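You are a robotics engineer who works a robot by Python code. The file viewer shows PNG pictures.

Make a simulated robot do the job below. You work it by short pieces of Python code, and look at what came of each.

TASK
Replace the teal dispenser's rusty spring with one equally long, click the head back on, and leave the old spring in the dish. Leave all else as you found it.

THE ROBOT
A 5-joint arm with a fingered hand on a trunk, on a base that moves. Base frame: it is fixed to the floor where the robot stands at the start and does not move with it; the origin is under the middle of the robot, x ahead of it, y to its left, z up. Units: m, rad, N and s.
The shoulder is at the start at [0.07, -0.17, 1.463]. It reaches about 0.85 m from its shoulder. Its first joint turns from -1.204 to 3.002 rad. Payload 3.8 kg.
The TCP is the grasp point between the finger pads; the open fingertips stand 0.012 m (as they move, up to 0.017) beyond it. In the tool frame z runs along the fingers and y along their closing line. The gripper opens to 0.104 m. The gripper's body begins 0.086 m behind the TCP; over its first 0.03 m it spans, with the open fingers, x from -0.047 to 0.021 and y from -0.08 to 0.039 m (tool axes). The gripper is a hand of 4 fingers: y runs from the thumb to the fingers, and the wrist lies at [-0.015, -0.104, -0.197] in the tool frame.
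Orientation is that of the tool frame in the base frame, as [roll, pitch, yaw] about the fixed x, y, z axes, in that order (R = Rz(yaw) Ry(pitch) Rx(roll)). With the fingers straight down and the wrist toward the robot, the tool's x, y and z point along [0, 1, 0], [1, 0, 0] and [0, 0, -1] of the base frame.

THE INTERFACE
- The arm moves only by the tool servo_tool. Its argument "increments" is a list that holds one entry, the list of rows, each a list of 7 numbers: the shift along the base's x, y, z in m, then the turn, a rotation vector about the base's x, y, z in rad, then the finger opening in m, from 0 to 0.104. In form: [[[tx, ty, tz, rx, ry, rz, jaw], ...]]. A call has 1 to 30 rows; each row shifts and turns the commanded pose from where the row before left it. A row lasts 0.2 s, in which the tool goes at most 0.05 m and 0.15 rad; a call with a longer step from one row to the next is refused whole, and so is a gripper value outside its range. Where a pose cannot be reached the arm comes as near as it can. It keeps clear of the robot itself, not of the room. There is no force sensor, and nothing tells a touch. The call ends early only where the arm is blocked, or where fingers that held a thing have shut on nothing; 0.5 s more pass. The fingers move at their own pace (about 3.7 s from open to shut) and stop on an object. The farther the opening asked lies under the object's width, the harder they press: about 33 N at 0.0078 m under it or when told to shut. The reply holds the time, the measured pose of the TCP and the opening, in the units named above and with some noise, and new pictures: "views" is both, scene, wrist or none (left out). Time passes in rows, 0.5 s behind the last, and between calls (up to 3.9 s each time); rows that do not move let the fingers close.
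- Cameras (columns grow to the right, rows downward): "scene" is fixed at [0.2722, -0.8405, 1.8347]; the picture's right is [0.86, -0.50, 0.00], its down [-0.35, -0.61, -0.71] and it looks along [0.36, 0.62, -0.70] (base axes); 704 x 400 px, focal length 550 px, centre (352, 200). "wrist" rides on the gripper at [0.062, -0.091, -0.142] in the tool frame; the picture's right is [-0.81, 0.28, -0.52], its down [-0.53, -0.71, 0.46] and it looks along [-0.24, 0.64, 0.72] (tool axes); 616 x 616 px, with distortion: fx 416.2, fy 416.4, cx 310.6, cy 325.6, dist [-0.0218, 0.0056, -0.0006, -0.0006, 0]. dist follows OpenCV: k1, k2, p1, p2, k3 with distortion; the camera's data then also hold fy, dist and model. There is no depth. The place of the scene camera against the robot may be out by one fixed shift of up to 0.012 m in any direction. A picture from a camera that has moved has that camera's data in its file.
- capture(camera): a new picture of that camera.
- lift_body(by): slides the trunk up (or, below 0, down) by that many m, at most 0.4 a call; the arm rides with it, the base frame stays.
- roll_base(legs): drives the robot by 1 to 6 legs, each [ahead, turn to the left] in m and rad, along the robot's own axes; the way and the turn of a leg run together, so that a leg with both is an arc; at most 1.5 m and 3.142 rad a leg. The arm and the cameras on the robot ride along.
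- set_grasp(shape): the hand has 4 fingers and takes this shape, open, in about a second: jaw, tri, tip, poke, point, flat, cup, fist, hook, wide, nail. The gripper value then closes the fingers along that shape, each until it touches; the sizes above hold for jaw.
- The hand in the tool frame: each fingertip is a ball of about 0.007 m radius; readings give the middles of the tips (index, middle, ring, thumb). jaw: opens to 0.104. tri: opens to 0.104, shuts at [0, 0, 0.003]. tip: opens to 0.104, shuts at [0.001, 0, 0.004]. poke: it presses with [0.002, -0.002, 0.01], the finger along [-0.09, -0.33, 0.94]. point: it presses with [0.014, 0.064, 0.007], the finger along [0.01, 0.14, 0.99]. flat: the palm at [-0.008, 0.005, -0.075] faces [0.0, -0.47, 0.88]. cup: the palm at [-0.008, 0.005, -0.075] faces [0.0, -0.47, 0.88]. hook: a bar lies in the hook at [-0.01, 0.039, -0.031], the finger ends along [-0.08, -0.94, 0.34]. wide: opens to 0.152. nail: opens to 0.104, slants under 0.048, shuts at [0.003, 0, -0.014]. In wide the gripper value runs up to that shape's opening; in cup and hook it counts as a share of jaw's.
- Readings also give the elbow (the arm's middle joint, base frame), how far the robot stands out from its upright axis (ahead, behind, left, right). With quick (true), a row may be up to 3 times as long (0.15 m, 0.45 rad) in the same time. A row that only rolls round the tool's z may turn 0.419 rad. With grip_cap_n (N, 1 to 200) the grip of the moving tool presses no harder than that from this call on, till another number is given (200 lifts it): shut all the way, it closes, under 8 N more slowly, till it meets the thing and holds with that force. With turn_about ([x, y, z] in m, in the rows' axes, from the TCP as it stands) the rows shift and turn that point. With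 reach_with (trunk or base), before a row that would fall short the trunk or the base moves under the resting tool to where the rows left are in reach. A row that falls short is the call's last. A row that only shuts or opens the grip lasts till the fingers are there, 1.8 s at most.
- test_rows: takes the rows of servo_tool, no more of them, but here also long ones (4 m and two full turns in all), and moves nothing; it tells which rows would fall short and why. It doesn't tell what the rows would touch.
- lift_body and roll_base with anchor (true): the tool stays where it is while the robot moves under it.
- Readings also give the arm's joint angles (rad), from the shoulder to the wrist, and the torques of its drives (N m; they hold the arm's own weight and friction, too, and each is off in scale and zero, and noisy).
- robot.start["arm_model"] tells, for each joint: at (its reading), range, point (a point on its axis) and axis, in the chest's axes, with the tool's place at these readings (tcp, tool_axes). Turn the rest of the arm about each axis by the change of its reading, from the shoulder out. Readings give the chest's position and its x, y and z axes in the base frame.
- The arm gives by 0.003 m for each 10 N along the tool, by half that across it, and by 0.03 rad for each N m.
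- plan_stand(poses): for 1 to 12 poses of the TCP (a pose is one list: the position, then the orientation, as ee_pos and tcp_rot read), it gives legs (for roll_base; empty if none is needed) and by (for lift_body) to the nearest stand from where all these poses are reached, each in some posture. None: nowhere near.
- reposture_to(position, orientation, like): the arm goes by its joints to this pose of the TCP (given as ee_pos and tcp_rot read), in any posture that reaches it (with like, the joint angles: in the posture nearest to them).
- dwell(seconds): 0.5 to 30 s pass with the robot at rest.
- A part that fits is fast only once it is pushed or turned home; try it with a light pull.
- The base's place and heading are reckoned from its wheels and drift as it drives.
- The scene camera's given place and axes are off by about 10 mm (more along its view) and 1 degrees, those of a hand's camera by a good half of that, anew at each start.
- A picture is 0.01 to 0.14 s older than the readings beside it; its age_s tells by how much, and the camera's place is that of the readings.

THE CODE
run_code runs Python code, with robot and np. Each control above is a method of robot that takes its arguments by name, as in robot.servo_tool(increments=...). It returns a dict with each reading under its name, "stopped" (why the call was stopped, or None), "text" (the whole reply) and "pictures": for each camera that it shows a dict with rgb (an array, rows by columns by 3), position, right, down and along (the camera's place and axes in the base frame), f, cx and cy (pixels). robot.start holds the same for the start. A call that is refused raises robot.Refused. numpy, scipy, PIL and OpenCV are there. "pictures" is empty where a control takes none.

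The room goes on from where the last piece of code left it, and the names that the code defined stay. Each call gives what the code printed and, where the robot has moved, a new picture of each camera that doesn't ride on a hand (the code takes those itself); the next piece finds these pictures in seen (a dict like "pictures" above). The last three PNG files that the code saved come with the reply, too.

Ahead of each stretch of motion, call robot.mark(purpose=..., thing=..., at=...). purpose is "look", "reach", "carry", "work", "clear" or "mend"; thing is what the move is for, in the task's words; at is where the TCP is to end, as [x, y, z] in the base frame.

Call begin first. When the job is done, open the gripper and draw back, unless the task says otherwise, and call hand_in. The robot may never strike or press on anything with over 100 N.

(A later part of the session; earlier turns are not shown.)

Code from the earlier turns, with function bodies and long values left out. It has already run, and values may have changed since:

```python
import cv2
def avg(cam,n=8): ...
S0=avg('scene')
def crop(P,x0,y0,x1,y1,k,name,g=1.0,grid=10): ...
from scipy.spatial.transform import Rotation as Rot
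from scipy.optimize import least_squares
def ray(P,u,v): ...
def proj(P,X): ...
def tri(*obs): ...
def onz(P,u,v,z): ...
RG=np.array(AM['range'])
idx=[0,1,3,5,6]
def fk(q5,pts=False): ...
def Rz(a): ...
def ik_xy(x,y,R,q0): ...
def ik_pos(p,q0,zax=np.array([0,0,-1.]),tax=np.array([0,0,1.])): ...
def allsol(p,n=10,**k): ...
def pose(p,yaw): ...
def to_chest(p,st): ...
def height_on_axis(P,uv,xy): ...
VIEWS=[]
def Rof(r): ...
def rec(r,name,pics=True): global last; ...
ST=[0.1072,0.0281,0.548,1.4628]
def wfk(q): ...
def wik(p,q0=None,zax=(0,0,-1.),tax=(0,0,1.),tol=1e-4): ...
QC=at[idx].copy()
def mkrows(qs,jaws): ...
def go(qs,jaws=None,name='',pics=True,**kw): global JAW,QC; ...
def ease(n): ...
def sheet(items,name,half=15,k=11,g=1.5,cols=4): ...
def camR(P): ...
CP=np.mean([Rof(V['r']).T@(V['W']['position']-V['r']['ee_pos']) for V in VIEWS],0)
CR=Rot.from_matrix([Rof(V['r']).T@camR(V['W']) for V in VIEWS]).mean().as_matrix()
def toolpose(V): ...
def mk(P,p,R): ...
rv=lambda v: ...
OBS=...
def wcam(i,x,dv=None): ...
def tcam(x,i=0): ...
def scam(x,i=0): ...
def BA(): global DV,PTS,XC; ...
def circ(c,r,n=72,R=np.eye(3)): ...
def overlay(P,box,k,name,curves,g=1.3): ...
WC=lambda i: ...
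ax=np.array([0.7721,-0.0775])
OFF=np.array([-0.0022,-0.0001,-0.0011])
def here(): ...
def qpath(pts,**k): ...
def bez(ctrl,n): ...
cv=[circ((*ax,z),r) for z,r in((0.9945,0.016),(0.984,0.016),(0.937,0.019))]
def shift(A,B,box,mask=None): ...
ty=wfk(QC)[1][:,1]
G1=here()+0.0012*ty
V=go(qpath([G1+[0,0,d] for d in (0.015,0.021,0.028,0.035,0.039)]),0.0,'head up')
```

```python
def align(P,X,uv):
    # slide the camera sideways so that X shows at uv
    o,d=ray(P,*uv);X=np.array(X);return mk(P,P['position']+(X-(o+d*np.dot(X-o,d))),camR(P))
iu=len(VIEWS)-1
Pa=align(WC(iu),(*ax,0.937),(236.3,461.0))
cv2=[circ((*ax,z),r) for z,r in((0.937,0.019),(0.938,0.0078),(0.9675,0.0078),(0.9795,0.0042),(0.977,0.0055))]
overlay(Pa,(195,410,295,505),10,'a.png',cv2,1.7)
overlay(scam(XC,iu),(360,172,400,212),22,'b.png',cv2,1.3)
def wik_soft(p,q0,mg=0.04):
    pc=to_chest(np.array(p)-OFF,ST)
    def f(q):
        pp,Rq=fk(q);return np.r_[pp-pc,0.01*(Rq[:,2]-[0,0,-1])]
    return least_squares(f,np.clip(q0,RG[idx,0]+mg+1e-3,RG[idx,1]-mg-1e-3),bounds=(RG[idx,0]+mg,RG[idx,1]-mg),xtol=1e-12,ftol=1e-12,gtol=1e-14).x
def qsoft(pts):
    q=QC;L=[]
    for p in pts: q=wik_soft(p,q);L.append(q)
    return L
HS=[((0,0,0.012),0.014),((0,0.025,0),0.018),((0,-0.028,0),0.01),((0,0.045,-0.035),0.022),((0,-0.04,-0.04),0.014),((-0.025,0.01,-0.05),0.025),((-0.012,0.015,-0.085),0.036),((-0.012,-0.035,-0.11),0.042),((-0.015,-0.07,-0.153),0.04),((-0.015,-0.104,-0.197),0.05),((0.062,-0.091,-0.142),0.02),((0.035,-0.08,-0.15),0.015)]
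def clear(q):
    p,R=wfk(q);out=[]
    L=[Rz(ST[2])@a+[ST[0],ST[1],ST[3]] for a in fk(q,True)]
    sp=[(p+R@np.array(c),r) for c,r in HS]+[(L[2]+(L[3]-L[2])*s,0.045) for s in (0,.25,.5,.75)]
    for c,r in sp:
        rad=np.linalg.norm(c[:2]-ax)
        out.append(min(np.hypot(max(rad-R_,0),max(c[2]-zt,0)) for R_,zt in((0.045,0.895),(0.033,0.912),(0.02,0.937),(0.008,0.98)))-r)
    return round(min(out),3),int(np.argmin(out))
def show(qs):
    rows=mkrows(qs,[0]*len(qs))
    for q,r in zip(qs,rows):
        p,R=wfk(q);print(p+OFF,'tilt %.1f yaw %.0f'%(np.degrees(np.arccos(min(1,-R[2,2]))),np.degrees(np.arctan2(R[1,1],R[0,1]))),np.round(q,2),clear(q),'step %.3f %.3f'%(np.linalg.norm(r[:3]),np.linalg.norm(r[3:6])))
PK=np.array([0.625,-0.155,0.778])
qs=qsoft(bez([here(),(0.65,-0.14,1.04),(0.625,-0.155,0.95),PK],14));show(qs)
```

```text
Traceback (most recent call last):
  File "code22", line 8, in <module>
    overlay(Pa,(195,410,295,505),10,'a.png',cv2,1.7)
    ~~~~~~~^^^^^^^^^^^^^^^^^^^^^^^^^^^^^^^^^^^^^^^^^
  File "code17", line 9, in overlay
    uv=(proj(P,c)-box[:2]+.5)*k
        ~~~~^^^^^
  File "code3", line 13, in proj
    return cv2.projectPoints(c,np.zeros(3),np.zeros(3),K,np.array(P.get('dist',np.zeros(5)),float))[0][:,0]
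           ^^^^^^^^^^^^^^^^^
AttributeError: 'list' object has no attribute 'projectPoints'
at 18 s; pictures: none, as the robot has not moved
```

```python
CS=cv2
import cv2
overlay(Pa,(195,410,295,505),10,'a.png',CS,1.7)
overlay(scam(XC,iu),(360,172,400,212),22,'b.png',CS,1.3)
def wik_soft(p,q0,mg=0.04):
    pc=to_chest(np.array(p)-OFF,ST)
    def f(q):
        pp,Rq=fk(q);return np.r_[pp-pc,0.01*(Rq[:,2]-[0,0,-1])]
    return least_squares(f,np.clip(q0,RG[idx,0]+mg+1e-3,RG[idx,1]-mg-1e-3),bounds=(RG[idx,0]+mg,RG[idx,1]-mg),xtol=1e-12,ftol=1e-12,gtol=1e-14).x
def qsoft(pts):
    q=QC;L=[]
    for p in pts: q=wik_soft(p,q);L.append(q)
    return L
HS=[((0,0,0.012),0.014),((0,0.025,0),0.018),((0,-0.028,0),0.01),((0,0.045,-0.035),0.022),((0,-0.04,-0.04),0.014),((-0.025,0.01,-0.05),0.025),((-0.012,0.015,-0.085),0.036),((-0.012,-0.035,-0.11),0.042),((-0.015,-0.07,-0.153),0.04),((-0.015,-0.104,-0.197),0.05),((0.062,-0.091,-0.142),0.02),((0.035,-0.08,-0.15),0.015)]
def clear(q):
    p,R=wfk(q);out=[]
    L=[Rz(ST[2])@a+[ST[0],ST[1],ST[3]] for a in fk(q,True)]
    sp=[(p+R@np.array(c),r) for c,r in HS]+[(L[2]+(L[3]-L[2])*s,0.045) for s in (0,.25,.5,.75)]
    for c,r in sp:
        rad=np.linalg.norm(c[:2]-ax)
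        out.append(min(np.hypot(max(rad-R_,0),max(c[2]-zt,0)) for R_,zt in((0.045,0.895),(0.033,0.912),(0.02,0.937),(0.008,0.98)))-r)
    return round(float(min(out)),3),int(np.argmin(out))
def show(qs):
    rows=mkrows(qs,[0]*len(qs))
    for q,r in zip(qs,rows):
        p,R=wfk(q);print(p+OFF,'tilt %.1f yaw %.0f'%(np.degrees(np.arccos(min(1,-R[2,2]))),np.degrees(np.arctan2(R[1,1],R[0,1]))),np.round(q,2),clear(q),'step %.3f %.3f'%(np.linalg.norm(r[:3]),np.linalg.norm(r[3:6])))
PK=np.array([0.625,-0.155,0.778])
qs=qsoft(bez([here(),(0.65,-0.14,1.04),(0.625,-0.155,0.95),PK],14));show(qs)
```

```text
[ 0.7577 -0.0859  1.0325] tilt 3.3 yaw -36 [ 0.4   0.64  1.89 -1.97  1.01] (0.028, 0) step 0.017 0.072
[ 0.7393 -0.0952  1.0315] tilt 6.4 yaw -34 [ 0.31  0.68  2.   -1.97  1.04] (0.035, 0) step 0.021 0.058
[ 0.7195 -0.1053  1.0279] tilt 9.0 yaw -34 [ 0.22  0.73  2.1  -1.97  1.1 ] (0.047, 0) step 0.022 0.045
[ 0.6999 -0.1153  1.0208] tilt 10.6 yaw -34 [ 0.12  0.77  2.17 -1.97  1.18] (0.061, 1) step 0.023 0.030
[ 0.6818 -0.1246  1.0094] tilt 11.2 yaw -36 [ 0.04  0.8   2.22 -1.97  1.26] (0.073, 1) step 0.023 0.026
[ 0.666  -0.1329  0.9932] tilt 10.6 yaw -38 [-0.04  0.81  2.24 -1.97  1.35] (0.086, 1) step 0.024 0.043
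[ 0.6529 -0.1397  0.9725] tilt 8.9 yaw -42 [-0.09  0.8   2.23 -1.97  1.42] (0.096, 1) step 0.025 0.068
[ 0.6428 -0.1452  0.9474] tilt 6.5 yaw -47 [-0.12  0.76  2.19 -1.97  1.5 ] (0.092, 1) step 0.028 0.096
[ 0.6354 -0.1492  0.9189] tilt 3.7 yaw -53 [-0.12  0.72  2.12 -1.97  1.58] (0.091, 1) step 0.030 0.125
[ 0.6304 -0.1519  0.8882] tilt 0.9 yaw -62 [-0.11  0.66  2.02 -1.97  1.68] (0.097, 1) step 0.031 0.153
[ 0.6274 -0.1536  0.8569] tilt 0.0 yaw -55 [-0.19  0.66  1.98 -1.79  1.63] (0.095, 3) step 0.032 0.127
[ 0.6258 -0.1545  0.8267] tilt 0.0 yaw -40 [-0.29  0.68  1.95 -1.52  1.49] (0.085, 3) step 0.030 0.256
[ 0.6251 -0.1549  0.7997] tilt 0.0 yaw -29 [-0.35  0.68  1.89 -1.3   1.37] (0.077, 3) step 0.027 0.196
[ 0.625 -0.155  0.778] tilt 0.0 yaw -21 [-0.38  0.67  1.83 -1.14  1.27] (0.072, 3) step 0.022 0.125
at 18 s; pictures: a.png, b.png
```

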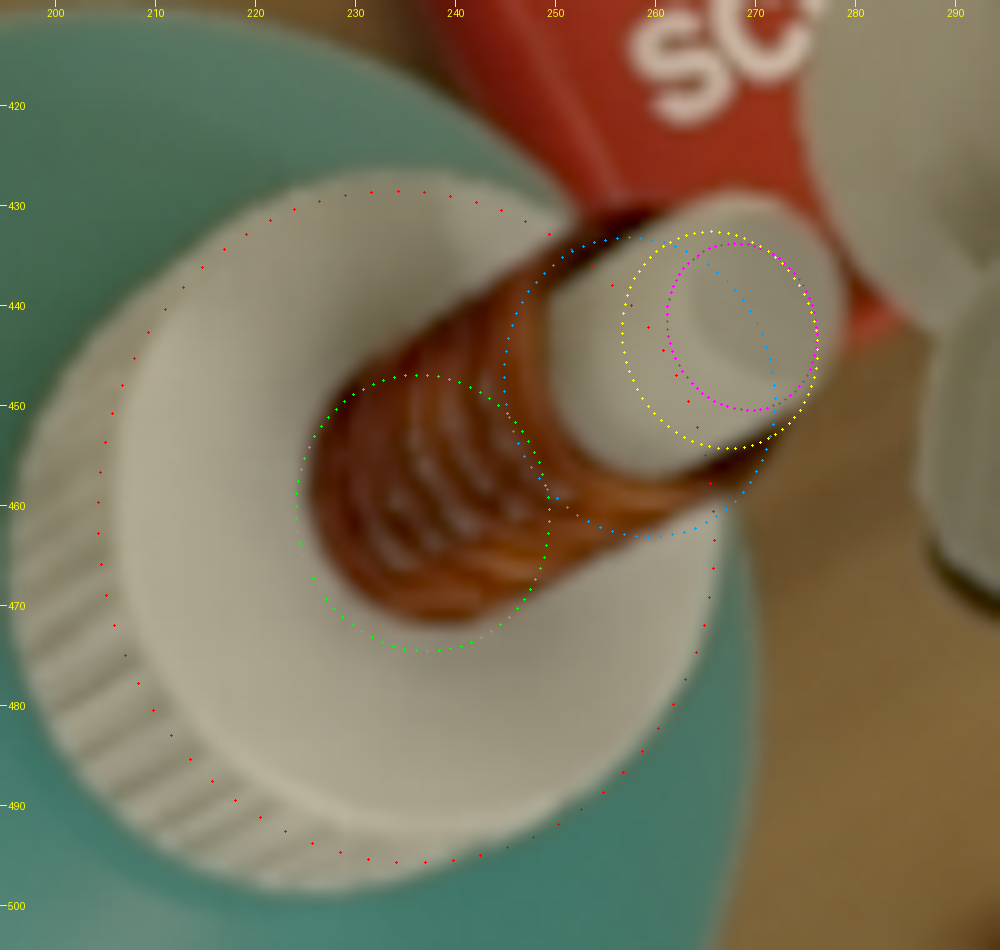

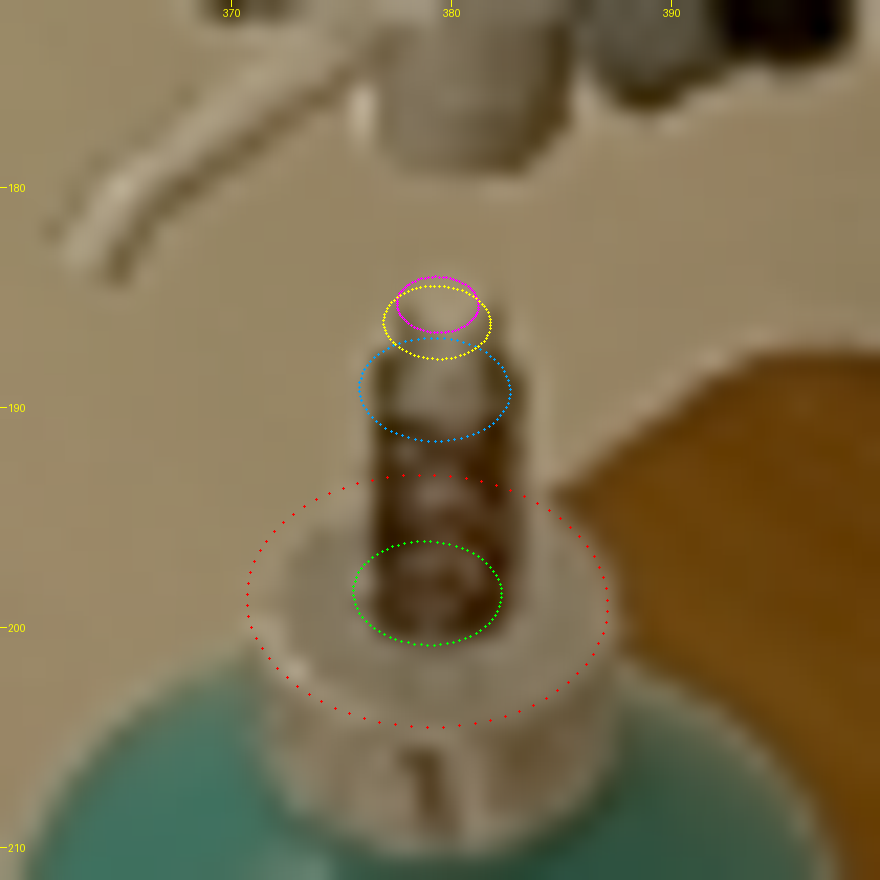

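```python
PK=np.array([0.615,-0.14,0.778])
qe=wik(PK-OFF);qa=wik_soft((0.68,-0.10,1.03),QC);qb=wik(PK+[0,0,0.1]-OFF,qe)
qs=bez([QC,qa,qb,qe],14);show(qs)
assert min(clear(q)[0] for q in qs)>0.02
robot.mark(purpose='carry',thing="teal dispenser's head",at=[0.615,-0.14,0.76])
V=go(qs,0.0,'over park')
crop(V['W'],0,0,616,616,1.6,'a.png',1.3,50)
crop(V['S'],270,220,430,350,6,'b.png',1.3)
```

```text
[ 0.7634 -0.0837  1.0296] tilt 1.7 yaw -38 [ 0.43  0.63  1.85 -1.97  1.02] (0.025, 0) step 0.011 0.032
[ 0.7507 -0.0893  1.0245] tilt 3.5 yaw -37 [ 0.37  0.65  1.91 -1.97  1.05] (0.022, 0) step 0.015 0.032
[ 0.7359 -0.0945  1.0155] tilt 4.9 yaw -37 [ 0.29  0.67  1.98 -1.96  1.09] (0.024, 0) step 0.018 0.025
[ 0.7199 -0.0991  1.0021] tilt 5.7 yaw -36 [ 0.21  0.68  2.04 -1.94  1.14] (0.029, 1) step 0.021 0.015
[ 0.7039 -0.1035  0.9843] tilt 5.9 yaw -36 [ 0.13  0.69  2.08 -1.91  1.2 ] (0.036, 1) step 0.024 0.003
[ 0.6886 -0.108   0.9624] tilt 5.4 yaw -37 [ 0.05  0.7   2.1  -1.87  1.25] (0.045, 1) step 0.027 0.008
[ 0.6745 -0.1128  0.9371] tilt 4.6 yaw -36 [-0.03  0.69  2.1  -1.82  1.3 ] (0.046, 1) step 0.029 0.015
[ 0.6617 -0.118   0.9096] tilt 3.4 yaw -36 [-0.11  0.69  2.08 -1.74  1.33] (0.043, 1) step 0.031 0.022
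[ 0.6503 -0.1233  0.8811] tilt 2.3 yaw -34 [-0.18  0.68  2.05 -1.65  1.35] (0.047, 3) step 0.031 0.033
[ 0.6402 -0.1284  0.8535] tilt 1.2 yaw -32 [-0.24  0.67  2.01 -1.54  1.35] (0.051, 3) step 0.030 0.047
[ 0.6315 -0.1328  0.8281] tilt 0.4 yaw -28 [-0.3   0.66  1.97 -1.42  1.32] (0.058, 3) step 0.027 0.063
[ 0.6244 -0.1363  0.8066] tilt 0.2 yaw -24 [-0.34  0.66  1.93 -1.3   1.28] (0.063, 3) step 0.023 0.076
[ 0.6189 -0.1387  0.7898] tilt 0.2 yaw -19 [-0.38  0.65  1.89 -1.19  1.24] (0.065, 3) step 0.018 0.081
[ 0.615 -0.14   0.778] tilt 0.0 yaw -15 [-0.4   0.65  1.86 -1.09  1.19] (0.067, 3) step 0.013 0.074
cmd [ 0.6172 -0.1399  0.7791] [-0.4039  0.6523  1.86   -1.0923  1.1884]
over park stopped: None t 20.9 pos [0.6154, -0.1405, 0.7769] z-axis [-0.003   0.0029 -1.    ] yaw -14.88 w 0.0224
  q [-0.405, 0.649, 0.0, 1.854, 0.0, -1.08, 1.185] tq [1.66, 7.07, 0.17, 4.72, 0.09, 0.44, -0.03] 
  tips [[0.0096, 0.0183, 0.0044], [-0.0081, 0.0178, 0.0043], [-0.0253, -0.0036, -0.0664], [0.0013, -0.0203, 0.0025]] 
  base [0.1084, 0.0278, 0.548] chest [0.1055, 0.0278, 1.307]
at 21 s; pictures: scene, a.png, b.png
```

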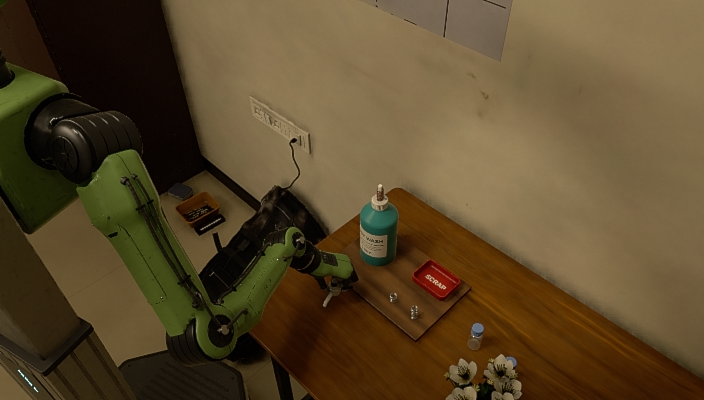

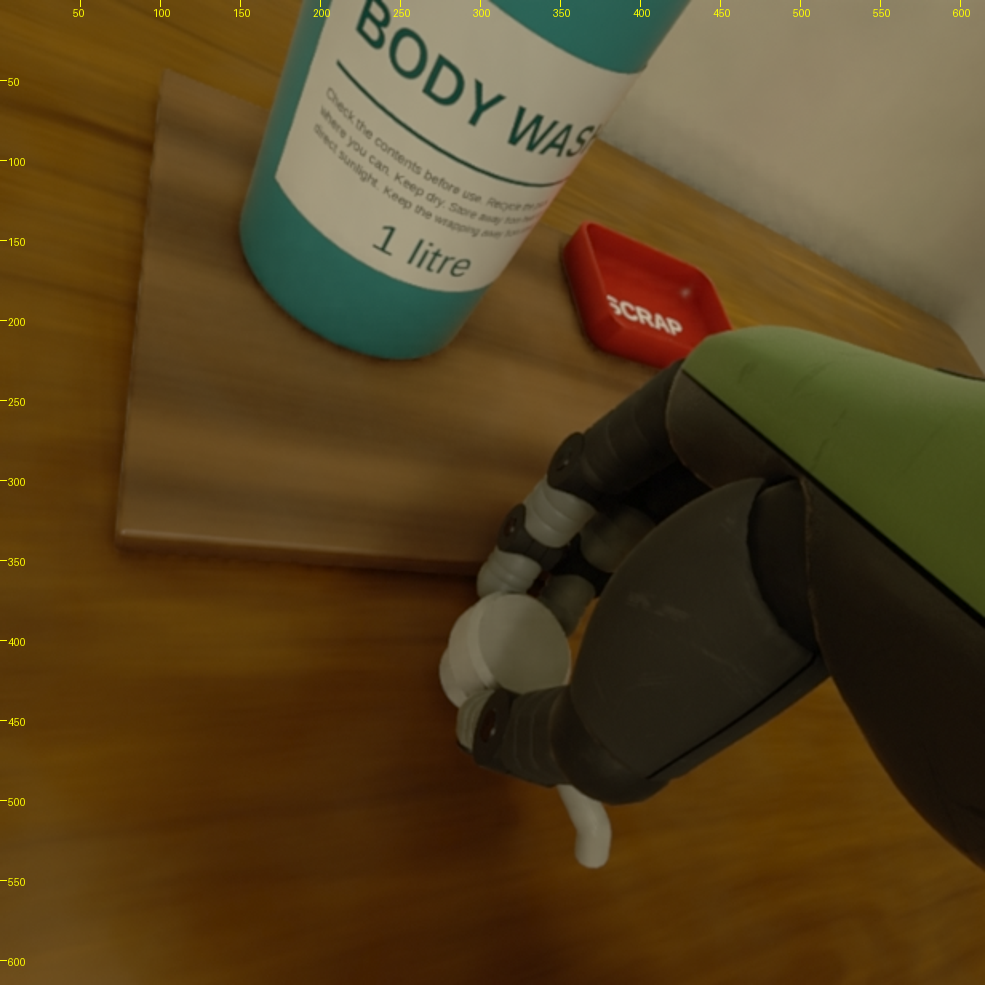

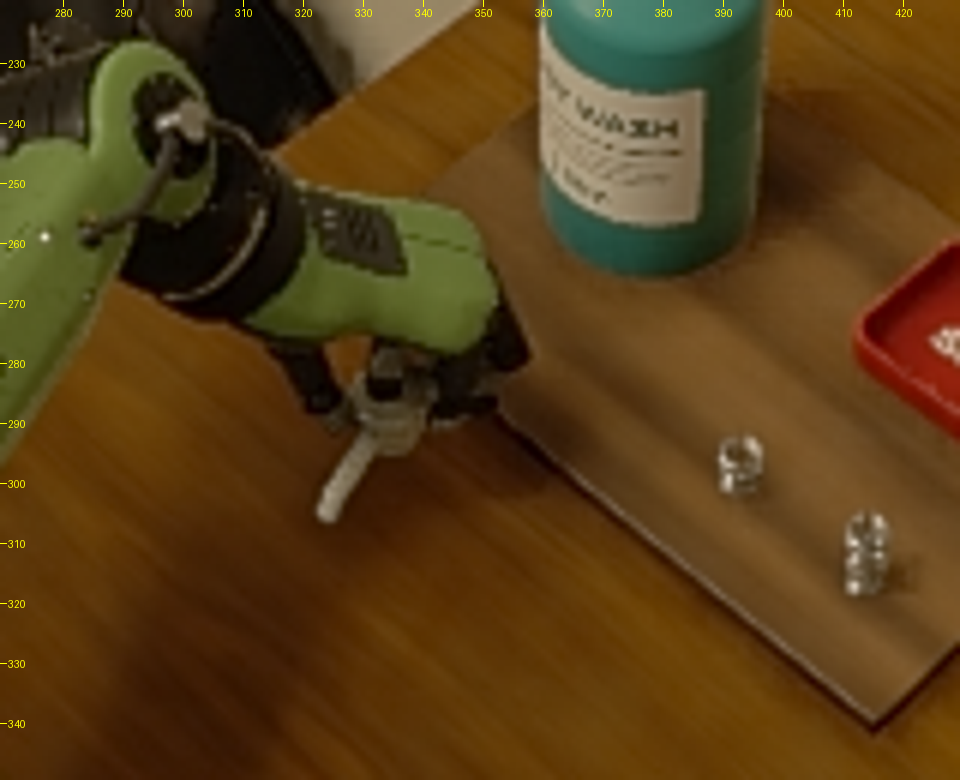

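```python
W8=VIEWS[8]['W'];print(VIEWS[8]['name'])
sheet([(W8,78,337),(W8,104,45),(W8,418,203)],'a.png',half=18,k=11,cols=3,g=1.8)
def campose(V):
    R=Rot.from_matrix(camR(V['W'])@CR.T).as_matrix();return V['W']['position']-R@CP,R
def jointpose(V):
    r=V['r'];A=Rot.from_matrix(np.array(r['chest axes']).T).as_matrix();p,R=fk(np.array(r['joint angles'])[idx]);return A@p+r['chest position'],A@R
for V in VIEWS:
    p1,R1=campose(V);p2,R2=np.array(V['r']['ee_pos']),Rof(V['r']);p3,R3=jointpose(V)
    print(V['name'],p3,(p1-p3),(p2-p3),Rot.from_matrix(R1@R3.T).as_rotvec(),Rot.from_matrix(R2@R3.T).as_rotvec())
```

```text
over park
start [ 0.4006 -0.2962  1.1145] [ 0.0021 -0.0004 -0.0012] [ 0.0006 -0.0004 -0.0006] [ 0.0009 -0.0003 -0.0005] [-0.0001  0.0015  0.0001]
rolled [ 0.6019 -0.016   1.1137] [ 0.0017 -0.0003  0.0006] [0.0015 0.0004 0.0008] [ 0.0008 -0.0001 -0.0014] [-0.0005 -0.0018 -0.0029]
over head [ 0.7827 -0.0798  1.1899] [-0.0004  0.0004  0.0011] [ 0.0005 -0.0008  0.0015] [0.0018 0.0014 0.    ] [0.0012 0.0004 0.0002]
trunk down [ 0.7822 -0.0797  1.0362] [ 0.0009 -0.0004  0.002 ] [ 0.0005 -0.0005  0.0007] [-0.0001  0.0023 -0.0012] [ 0.0023  0.0006 -0.0004]
at head [ 0.7711 -0.0787  0.9916] [ 0.0002  0.0004 -0.0002] [ 0.0017  0.0006 -0.0001] [ 0.0017  0.0026 -0.0011] [ 0.0003  0.0009 -0.0005]
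head gripped [ 0.7716 -0.0784  0.9917] [0.002  0.0002 0.0011] [ 0.0013 -0.0004  0.0008] [ 0.001   0.0006 -0.0012] [-0.0006  0.0001 -0.0016]
pull 11 [ 0.7732 -0.0782  1.0021] [ 0.0014 -0.0009  0.0008] [ 0.0012  0.0003 -0.0002] [0.0006 0.0011 0.0007] [-0.0003  0.0004  0.0001]
head up [ 0.7725 -0.0791  1.03  ] [0.0012 0.0004 0.0001] [ 0.001   0.0016 -0.0009] [0.0015 0.0006 0.0012] [ 0.0018 -0.0024  0.0021]
over park [ 0.615  -0.1393  0.7761] [0.0013 0.     0.0004] [ 0.0004 -0.0012  0.0008] [-0.      0.0013 -0.0013] [-0.0013  0.0033 -0.0004]
at 21 s; pictures: a.png
```

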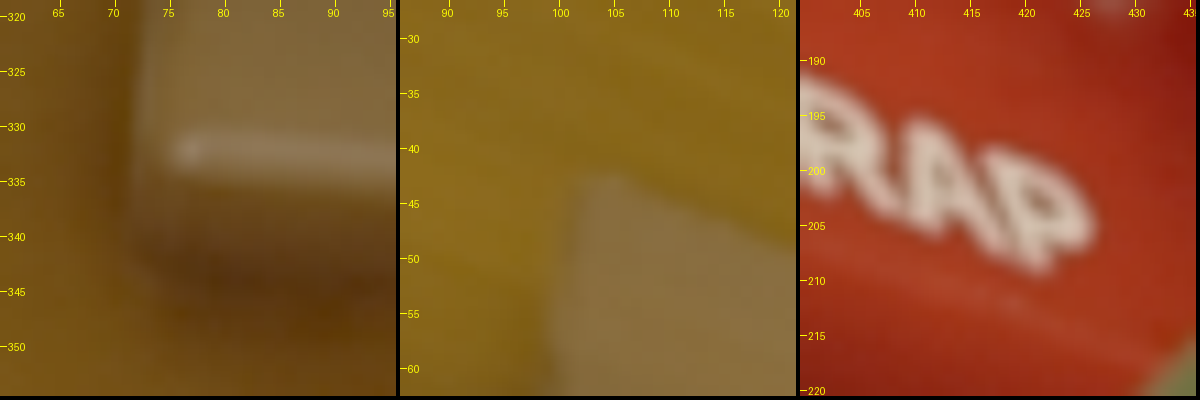

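```python
def toolpose(V):
    p1,R1=campose(V);p2,R2=np.array(V['r']['ee_pos']),Rof(V['r']);p3,R3=jointpose(V)
    p3=p3+[0.001,0,0.0004];R3=rv([0.0005,0.0007,-0.0004])@R3
    return (p1+p2+p3)/3,Rot.from_matrix([R1,R2,R3]).mean().as_matrix()
OBS['bNL'][8]=(74.5,333.5);OBS['bFL'][8]=(102.7,42);OBS['P'][8]=(421.7,202.7)
OBS['collar'][4]=(265.7,439.8);OBS['collar'][7]=(237.3,459.6);OBS['headtop'][4]=(329,402)
OBS['short_top'][7]=(304.3,510.6)
BA()
P8=WC(8);print('table z',height_on_axis(P8,(72,344),PTS['bNL'][:2]+[-0.0007,0.0005]))
for i in (4,5,6,7): print(VIEWS[i]['name'],toolpose(VIEWS[i])[0])
```

```text
tipW 3 0 [-0.0595 -0.2988]
tipW 3 1 [ 0.0186 -0.0998]
tipW 1 0 [-0.0054 -0.3835]
tipW 1 1 [-0.2659  0.2633]
tipS 1 3 [ 0.1218 -0.1489]
tipS 1 2 [-0.028   0.3306]
tipS 1 1 [-0.0629  0.2486]
tipS 2 3 [ 0.4357 -0.0812]
tipS 2 1 [-0.2258 -0.3057]
tipS 3 3 [-0.0628  0.1076]
tipS 3 1 [-0.3474  0.2045]
cost 17.628709457319346 
x [ 0.0025  0.0013  0.0031 -0.0019  0.0037  0.0012  0.0002 -0.0031 -0.0026
  0.0035  0.0091  0.0078 -0.0008  0.0022  0.0044] 
sd [0.0007 0.0007 0.0006 0.0017 0.0014 0.0036 0.0053 0.0055 0.003  0.004
 0.0027 0.0046 0.0016 0.0023 0.0026]
bNL [ 0.6336 -0.0393  0.74  ] [0.0007 0.0005 0.0009]
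bFL [0.8346 0.0147 0.74  ] [0.0009 0.0008 0.0008]
bFR [ 0.9144 -0.2838  0.74  ] [0.0008 0.0012 0.0009]
bNR [ 0.7139 -0.3358  0.74  ] [0.0011 0.0009 0.0009]
short_top [ 0.7286 -0.2197  0.7585] [0.0006 0.0006 0.0011]
P [ 0.8526 -0.2525  0.7458] [0.0008 0.0009 0.001 ]
S [ 0.8385 -0.2074  0.7455] [0.0009 0.0009 0.0013]
headtop [ 0.7727 -0.0779  0.9949] [0.0004 0.0005 0.0007]
collar [ 0.7728 -0.0775  0.9357] [0.0005 0.0005 0.0007]
long_top [ 0.7454 -0.2817  0.7717] [0.0014 0.0009 0.0018]
spout [ 0.7214 -0.0915  0.9828] [0.0005 0.0005 0.0007]
table z 0.7308962273279812
at head [ 0.7721 -0.0784  0.9916]
head gripped [ 0.773  -0.0785  0.9925]
pull 11 [ 0.7744 -0.0784  1.0024]
head up [ 0.7736 -0.0784  1.0299]
at 21 s; pictures: none, as the robot has not moved
```

```python
ax=np.array([0.7727,-0.0777])
V=go(qpath([(PK[0],PK[1],z) for z in (0.772,0.765,0.760,0.757,0.7552)]),0.0,'head set')
print(toolpose(V)[0],shift(VIEWS[-2]['W'],V['W'],(285,372,355,430)))
crop(V['W'],230,330,420,560,4.5,'a.png',1.7)
crop(V['S'],300,260,380,340,10,'b.png',1.6)
```

```text
cmd [ 0.6172 -0.1399  0.7563] [-0.3996  0.6221  1.7768 -0.9694  1.1024]
head set stopped: None t 22.4 pos [0.6146, -0.1403, 0.7523] z-axis [-0.0036  0.0058 -1.    ] yaw -10.87 w 0.0228
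  q [-0.401, 0.618, 0.0, 1.768, 0.0, -0.958, 1.105] tq [2.27, 6.13, 0.25, 4.44, 0.09, 0.39, -0.03] 
  tips [[0.0096, 0.0183, 0.0044], [-0.0081, 0.0178, 0.0043], [-0.0253, -0.0036, -0.0664], [0.0013, -0.0203, 0.0025]] 
  base [0.1084, 0.0278, 0.548] chest [0.1055, 0.0278, 1.307]
[ 0.615  -0.1405  0.7526] (array([0.5393, 0.2103]), 0.961)
at 22 s; pictures: scene, a.png, b.png
```

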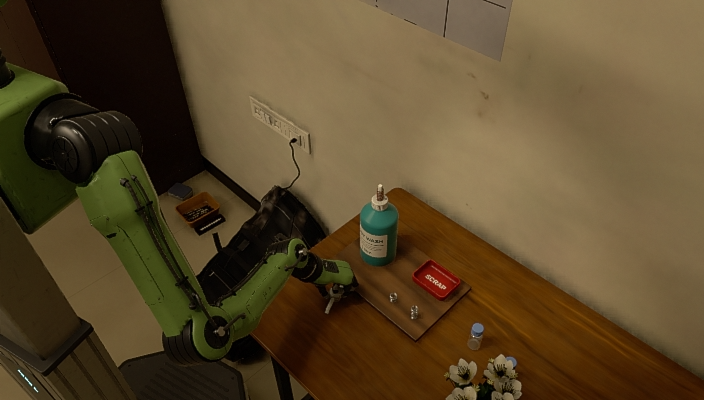

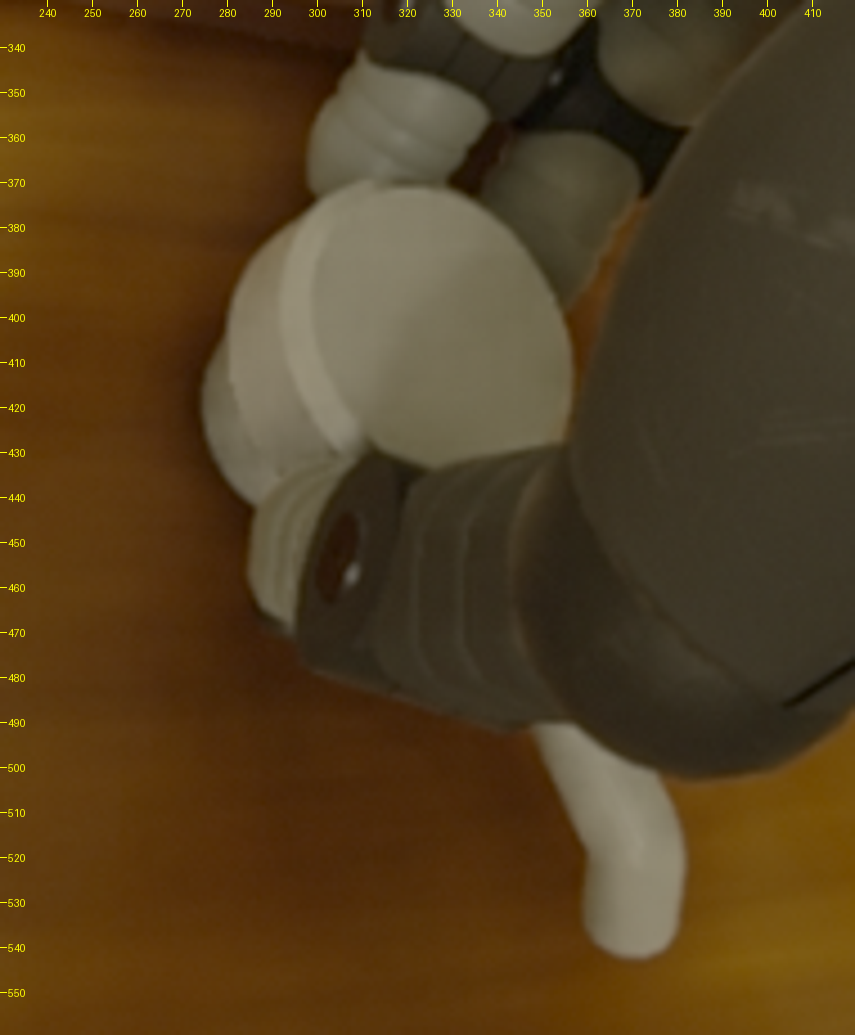

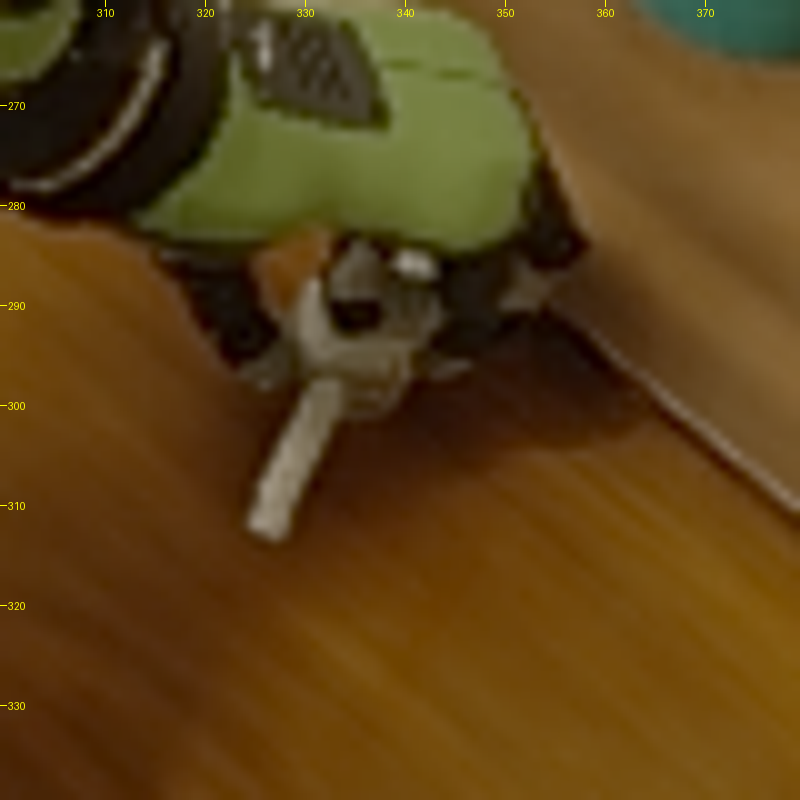

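```python
W9=VIEWS[9]['W'];u,v=proj(WC(9),PTS['bNL'])[0];print(u,v)
def stretch(P,box):
    x0,y0,x1,y1=box;a=np.asarray(P['rgb'],float);s=a[y0:y1,x0:x1];lo,hi=np.percentile(s,0.5,(0,1)),np.percentile(s,99.5,(0,1))
    Q=dict(P);Q['rgb']=np.clip((a-lo)/(hi-lo),0,1)*255;return Q
box=(int(u)-25,int(v)-25,int(u)+55,int(v)+40)
overlay(stretch(WC(9),box),box,12,'a.png',[np.array([PTS['bNL']-[0,0,0.002*k] for k in range(8)])],1.0)
def rect(P,z,c,n=(200,200),s=0.0005,ang=np.radians(15)):
    i,j=np.mgrid[:n[0],:n[1]];X=np.stack([(i-n[0]/2)*s,(j-n[1]/2)*s,0*i],-1).reshape(-1,3)@Rz(ang).T+[*c,z]
    uv=proj(P,X).reshape(*n,2).astype(np.float32);return cv2.remap(np.asarray(P['rgb'],np.float32),uv[...,0],uv[...,1],cv2.INTER_CUBIC)
def bp(a): a=np.log(a[...,:2].mean(2)+5);a=cv2.GaussianBlur(a,(0,0),2.5)-cv2.GaussianBlur(a,(0,0),10);return (a-a.mean())/a.std()
for c,nm in (((0.69,0.035),'table left'),((0.58,-0.07),'table near'),((0.675,-0.07),'board')):
    for other in (1,0):
        zs=np.arange(0.718,0.748,0.0005);sc=[(bp(rect(WC(8),z,c,(140,100)))*bp(rect(WC(other),z,c,(140,100)))).mean() for z in zs]
        print(nm,other,zs[np.argmax(sc)],max(sc))
```

```text
91.06418530677428 288.8137807467146
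code28:11: RuntimeWarning: invalid value encountered in log
  def bp(a): a=np.log(a[...,:2].mean(2)+5);a=cv2.GaussianBlur(a,(0,0),2.5)-cv2.GaussianBlur(a,(0,0),10);return (a-a.mean())/a.std()
table left 1 0.718 nan
table left 0 0.718 nan
table near 1 0.7419999999999973 0.03432524
table near 0 0.7289999999999988 0.87664974
board 1 0.7394999999999976 0.9717129
board 0 0.7399999999999975 0.98754483
at 22 s; pictures: a.png
```

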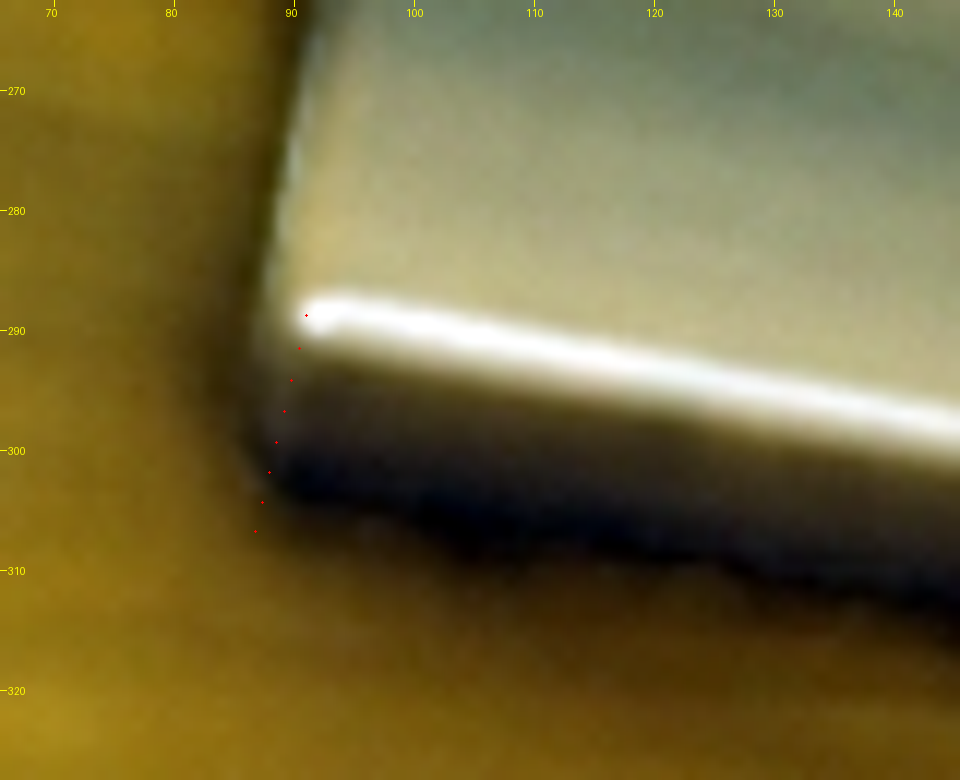

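```python
V=go(qpath([(PK[0],PK[1],0.7537)]),0.0,'head set2')
print(toolpose(V)[0],shift(VIEWS[-2]['W'],V['W'],(285,372,355,430)),shift(VIEWS[-2]['W'],V['W'],(70,270,140,325)),shift(VIEWS[-2]['W'],V['W'],(345,505,395,550)))
```

```text
cmd [ 0.6172 -0.1399  0.7548] [-0.3989  0.6199  1.7711 -0.9619  1.097 ]
head set2 stopped: None t 22.9 pos [0.6148, -0.1402, 0.7522] z-axis [-0.0012  0.0023 -1.    ] yaw -10.24 w 0.0234
  q [-0.403, 0.62, 0.0, 1.766, 0.0, -0.953, 1.1] tq [1.41, 6.86, 0.16, 4.26, 0.05, 0.55, -0.08] 
  tips [[0.0082, 0.0182, 0.0038], [-0.0081, 0.0178, 0.0043], [-0.0253, -0.0036, -0.0664], [-0.0001, -0.02, 0.0029]] 
  base [0.1084, 0.0278, 0.548] chest [0.1055, 0.0278, 1.307]
[ 0.615  -0.1408  0.7522] (array([1.7054, 1.2044]), 0.994) (array([ 1.2839, -0.9808]), 0.996) (array([2.5716, 0.2548]), 0.997)
at 23 s; pictures: scene
```

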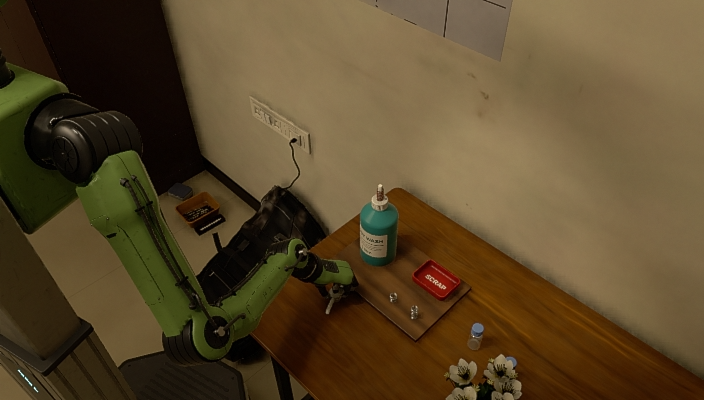

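```python
QPK=QC.copy()
robot.mark(purpose='clear',thing="teal dispenser's head",at=[0.615,-0.14,0.80])
V=go([QC],0.046,'head released')
print(toolpose(V)[0],shift(VIEWS[-2]['W'],V['W'],(285,380,350,425)),shift(VIEWS[-2]['W'],V['W'],(70,270,140,325)))
crop(V['W'],230,320,420,560,4.2,'a.png',1.7)
crop(V['S'],300,260,380,340,10,'b.png',1.6)
```

```text
cmd [ 0.6172 -0.1399  0.7548] [-0.3989  0.6199  1.7711 -0.9619  1.097 ]
head released stopped: None t 24.3 pos [0.6148, -0.1403, 0.7522] z-axis [ 0.0009  0.0019 -1.    ] yaw -10.24 w 0.045
  q [-0.403, 0.62, 0.0, 1.766, 0.0, -0.951, 1.1] tq [1.85, 6.35, 0.23, 4.37, 0.07, 0.42, -0.05] 
  tips [[0.0085, 0.0298, 0.0054], [-0.0083, 0.0304, 0.0046], [-0.0251, -0.0072, -0.0567], [-0.0002, -0.0312, 0.0029]] 
  base [0.1084, 0.0278, 0.548] chest [0.1055, 0.0278, 1.307]
[ 0.615  -0.1407  0.7523] (array([-2.0825,  0.9454]), 0.932) (array([-0.2138, -0.0771]), 0.999)
at 24 s; pictures: scene, a.png, b.png
```

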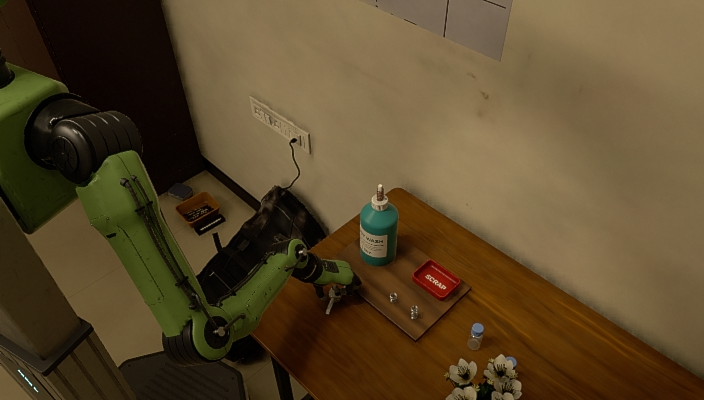

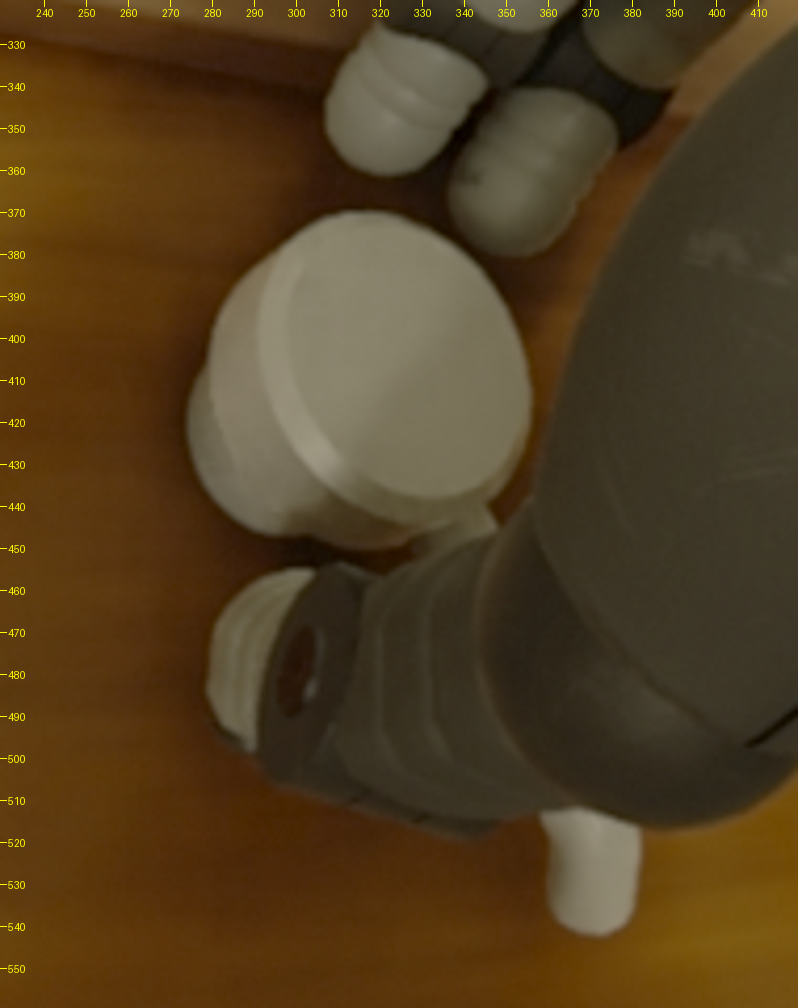

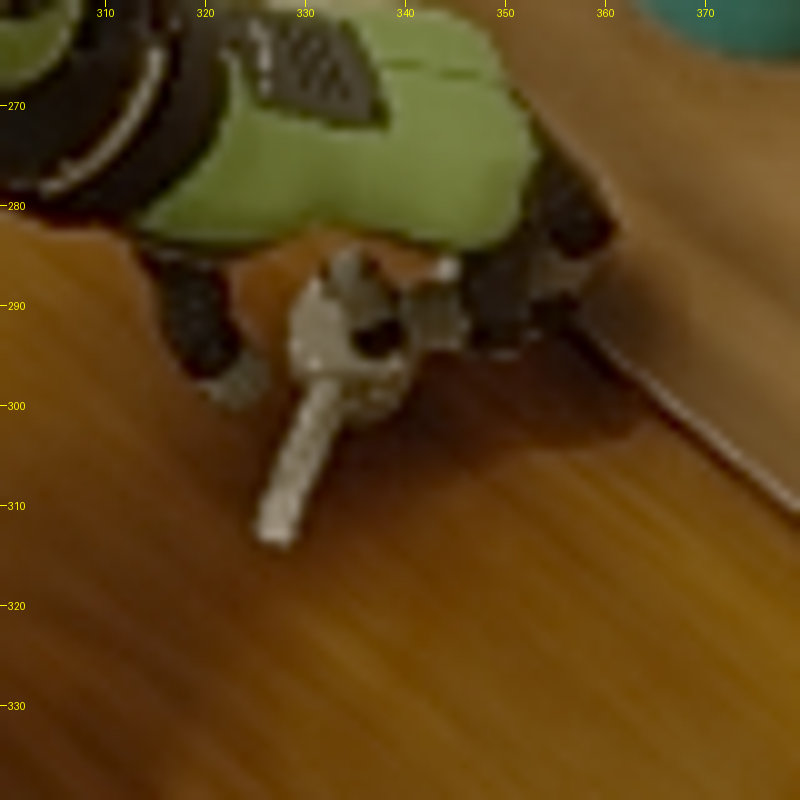

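```python
OFF=np.array([-0.002,-0.0008,-0.0027])
from scipy.interpolate import CubicSpline, PchipInterpolator
def flow(wq,ns):
    # joint waypoints, rows per leg -> smooth joint path
    t=np.r_[0,np.cumsum(ns)];Y=np.array([QC]+list(wq))
    s=PchipInterpolator(np.r_[-1,t,t[-1]+1],np.vstack([Y[0],Y,Y[-1]]));return list(s(np.arange(1,t[-1]+1)))
qn=[0.4,0.6,1.7,-1.7,1.0]
Q=lambda p,q0=qn:wik(np.array(p)-OFF,q0)
h=here();GS=np.array([*ax,0.959])
wq=[Q(h+[0,0,0.035],QC),Q((0.645,-0.105,0.90)),wik_soft((0.715,-0.085,1.0),qn),Q(GS+[-0.002,0,0.046]),Q(GS+[0,0,0.022]),Q(GS)]
qs=flow(wq,[3,4,4,3,2,3]);show(qs)
```

```text
[ 0.6171 -0.1407  0.7593] tilt 0.2 yaw -12 [-0.4   0.63  1.79 -0.99  1.12] (0.064, 3) step 0.007 0.022
[ 0.6188 -0.1407  0.7743] tilt 0.5 yaw -14 [-0.4   0.65  1.84 -1.07  1.18] (0.064, 3) step 0.015 0.050
[ 0.6152 -0.1407  0.7871] tilt 0.0 yaw -18 [-0.4   0.66  1.9  -1.16  1.23] (0.069, 3) step 0.013 0.058
[ 0.6144 -0.136   0.8045] tilt 1.0 yaw -22 [-0.37  0.66  1.95 -1.3   1.27] (0.069, 3) step 0.018 0.081
[ 0.6216 -0.1256  0.8352] tilt 1.4 yaw -29 [-0.29  0.65  2.02 -1.49  1.3 ] (0.061, 3) step 0.033 0.109
[ 0.6315 -0.1142  0.8704] tilt 1.1 yaw -35 [-0.19  0.63  2.07 -1.68  1.33] (0.053, 3) step 0.038 0.105
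[ 0.645 -0.105  0.9  ] tilt 0.0 yaw -38 [-0.09  0.63  2.09 -1.81  1.34] (0.052, 1) step 0.034 0.070
[ 0.6623 -0.0989  0.9245] tilt 0.9 yaw -39 [-0.01  0.63  2.09 -1.87  1.31] (0.043, 1) step 0.031 0.021
[ 0.6797 -0.0944  0.9505] tilt 1.8 yaw -38 [ 0.08  0.64  2.08 -1.92  1.24] (0.041, 3) step 0.032 0.029
[ 0.6971 -0.0903  0.9762] tilt 2.9 yaw -36 [ 0.16  0.64  2.06 -1.95  1.16] (0.034, 1) step 0.031 0.038
[ 0.715 -0.085  1.   ] tilt 3.8 yaw -35 [ 0.24  0.64  2.04 -1.97  1.1 ] (0.023, 1) step 0.030 0.031
[ 0.7373 -0.081   1.0126] tilt 3.4 yaw -35 [ 0.32  0.63  1.97 -1.96  1.06] (0.02, 0) step 0.026 0.016
[ 0.7592 -0.0793  1.0116] tilt 1.4 yaw -37 [ 0.39  0.61  1.85 -1.94  1.04] (0.009, 0) step 0.022 0.042
[ 0.7707 -0.0777  1.005 ] tilt 0.0 yaw -37 [ 0.43  0.6   1.78 -1.91  1.02] (0.002, 0) step 0.013 0.027
[ 0.7727 -0.0773  0.9936] tilt 0.1 yaw -37 [ 0.41  0.59  1.76 -1.87  1.03] (-0.01, 0) step 0.012 0.010
[ 0.7727 -0.0777  0.981 ] tilt 0.0 yaw -36 [ 0.39  0.59  1.75 -1.83  1.03] (-0.014, 0) step 0.013 0.014
[ 0.7729 -0.0777  0.9712] tilt 0.0 yaw -35 [ 0.37  0.59  1.74 -1.8   1.03] (-0.014, 0) step 0.010 0.011
[ 0.7728 -0.0777  0.9627] tilt 0.0 yaw -35 [ 0.35  0.58  1.73 -1.77  1.03] (-0.014, 0) step 0.009 0.010
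[ 0.7727 -0.0777  0.959 ] tilt 0.0 yaw -34 [ 0.35  0.58  1.72 -1.76  1.03] (-0.014, 0) step 0.004 0.004
at 24 s; pictures: none, as the robot has not moved
```

```python
wq[3]=Q(GS+[-0.002,0,0.052]);wq[4]=Q(GS+[0,0,0.025]);qs=flow(wq,[3,4,4,3,2,3])
robot.mark(purpose='reach',thing="rusty spring",at=GS.tolist())
V=go(qs,[0.046]*4+[0.028]*(len(qs)-4),'at old spring')
print(toolpose(V)[0])
CS=[circ((*ax,z),r) for z,r in((0.9357,0.0185),(0.937,0.0078),(0.9665,0.0078),(0.980,0.0042))]
overlay(WC(-1),(250,335,390,475),7,'a.png',CS+[circ(toolpose(V)[0]-[0,0,0.0035],0.0005)],1.7)
crop(V['S'],345,150,415,225,12,'b.png',1.4)
```

```text
cmd [ 0.7747 -0.0769  0.9617] [ 0.3485  0.5811  1.722  -1.7622  1.0306]
at old spring stopped: None t 28.7 pos [0.7715, -0.0759, 0.9586] z-axis [-0.0038 -0.001  -1.    ] yaw -34.25 w 0.0267
  q [0.344, 0.579, 0.0, 1.723, 0.0, -1.759, 1.033] tq [10.44, 7.04, 0.08, 4.84, 0.06, 0.27, -0.05] 
  tips [[0.0088, 0.0218, 0.0042], [-0.0084, 0.0203, 0.0033], [-0.025, -0.0071, -0.0546], [0.0005, -0.0223, 0.0028]] 
  base [0.1084, 0.0278, 0.548] chest [0.1056, 0.0279, 1.307]
[ 0.7726 -0.0767  0.9591]
at 29 s; pictures: scene, a.png, b.png
```

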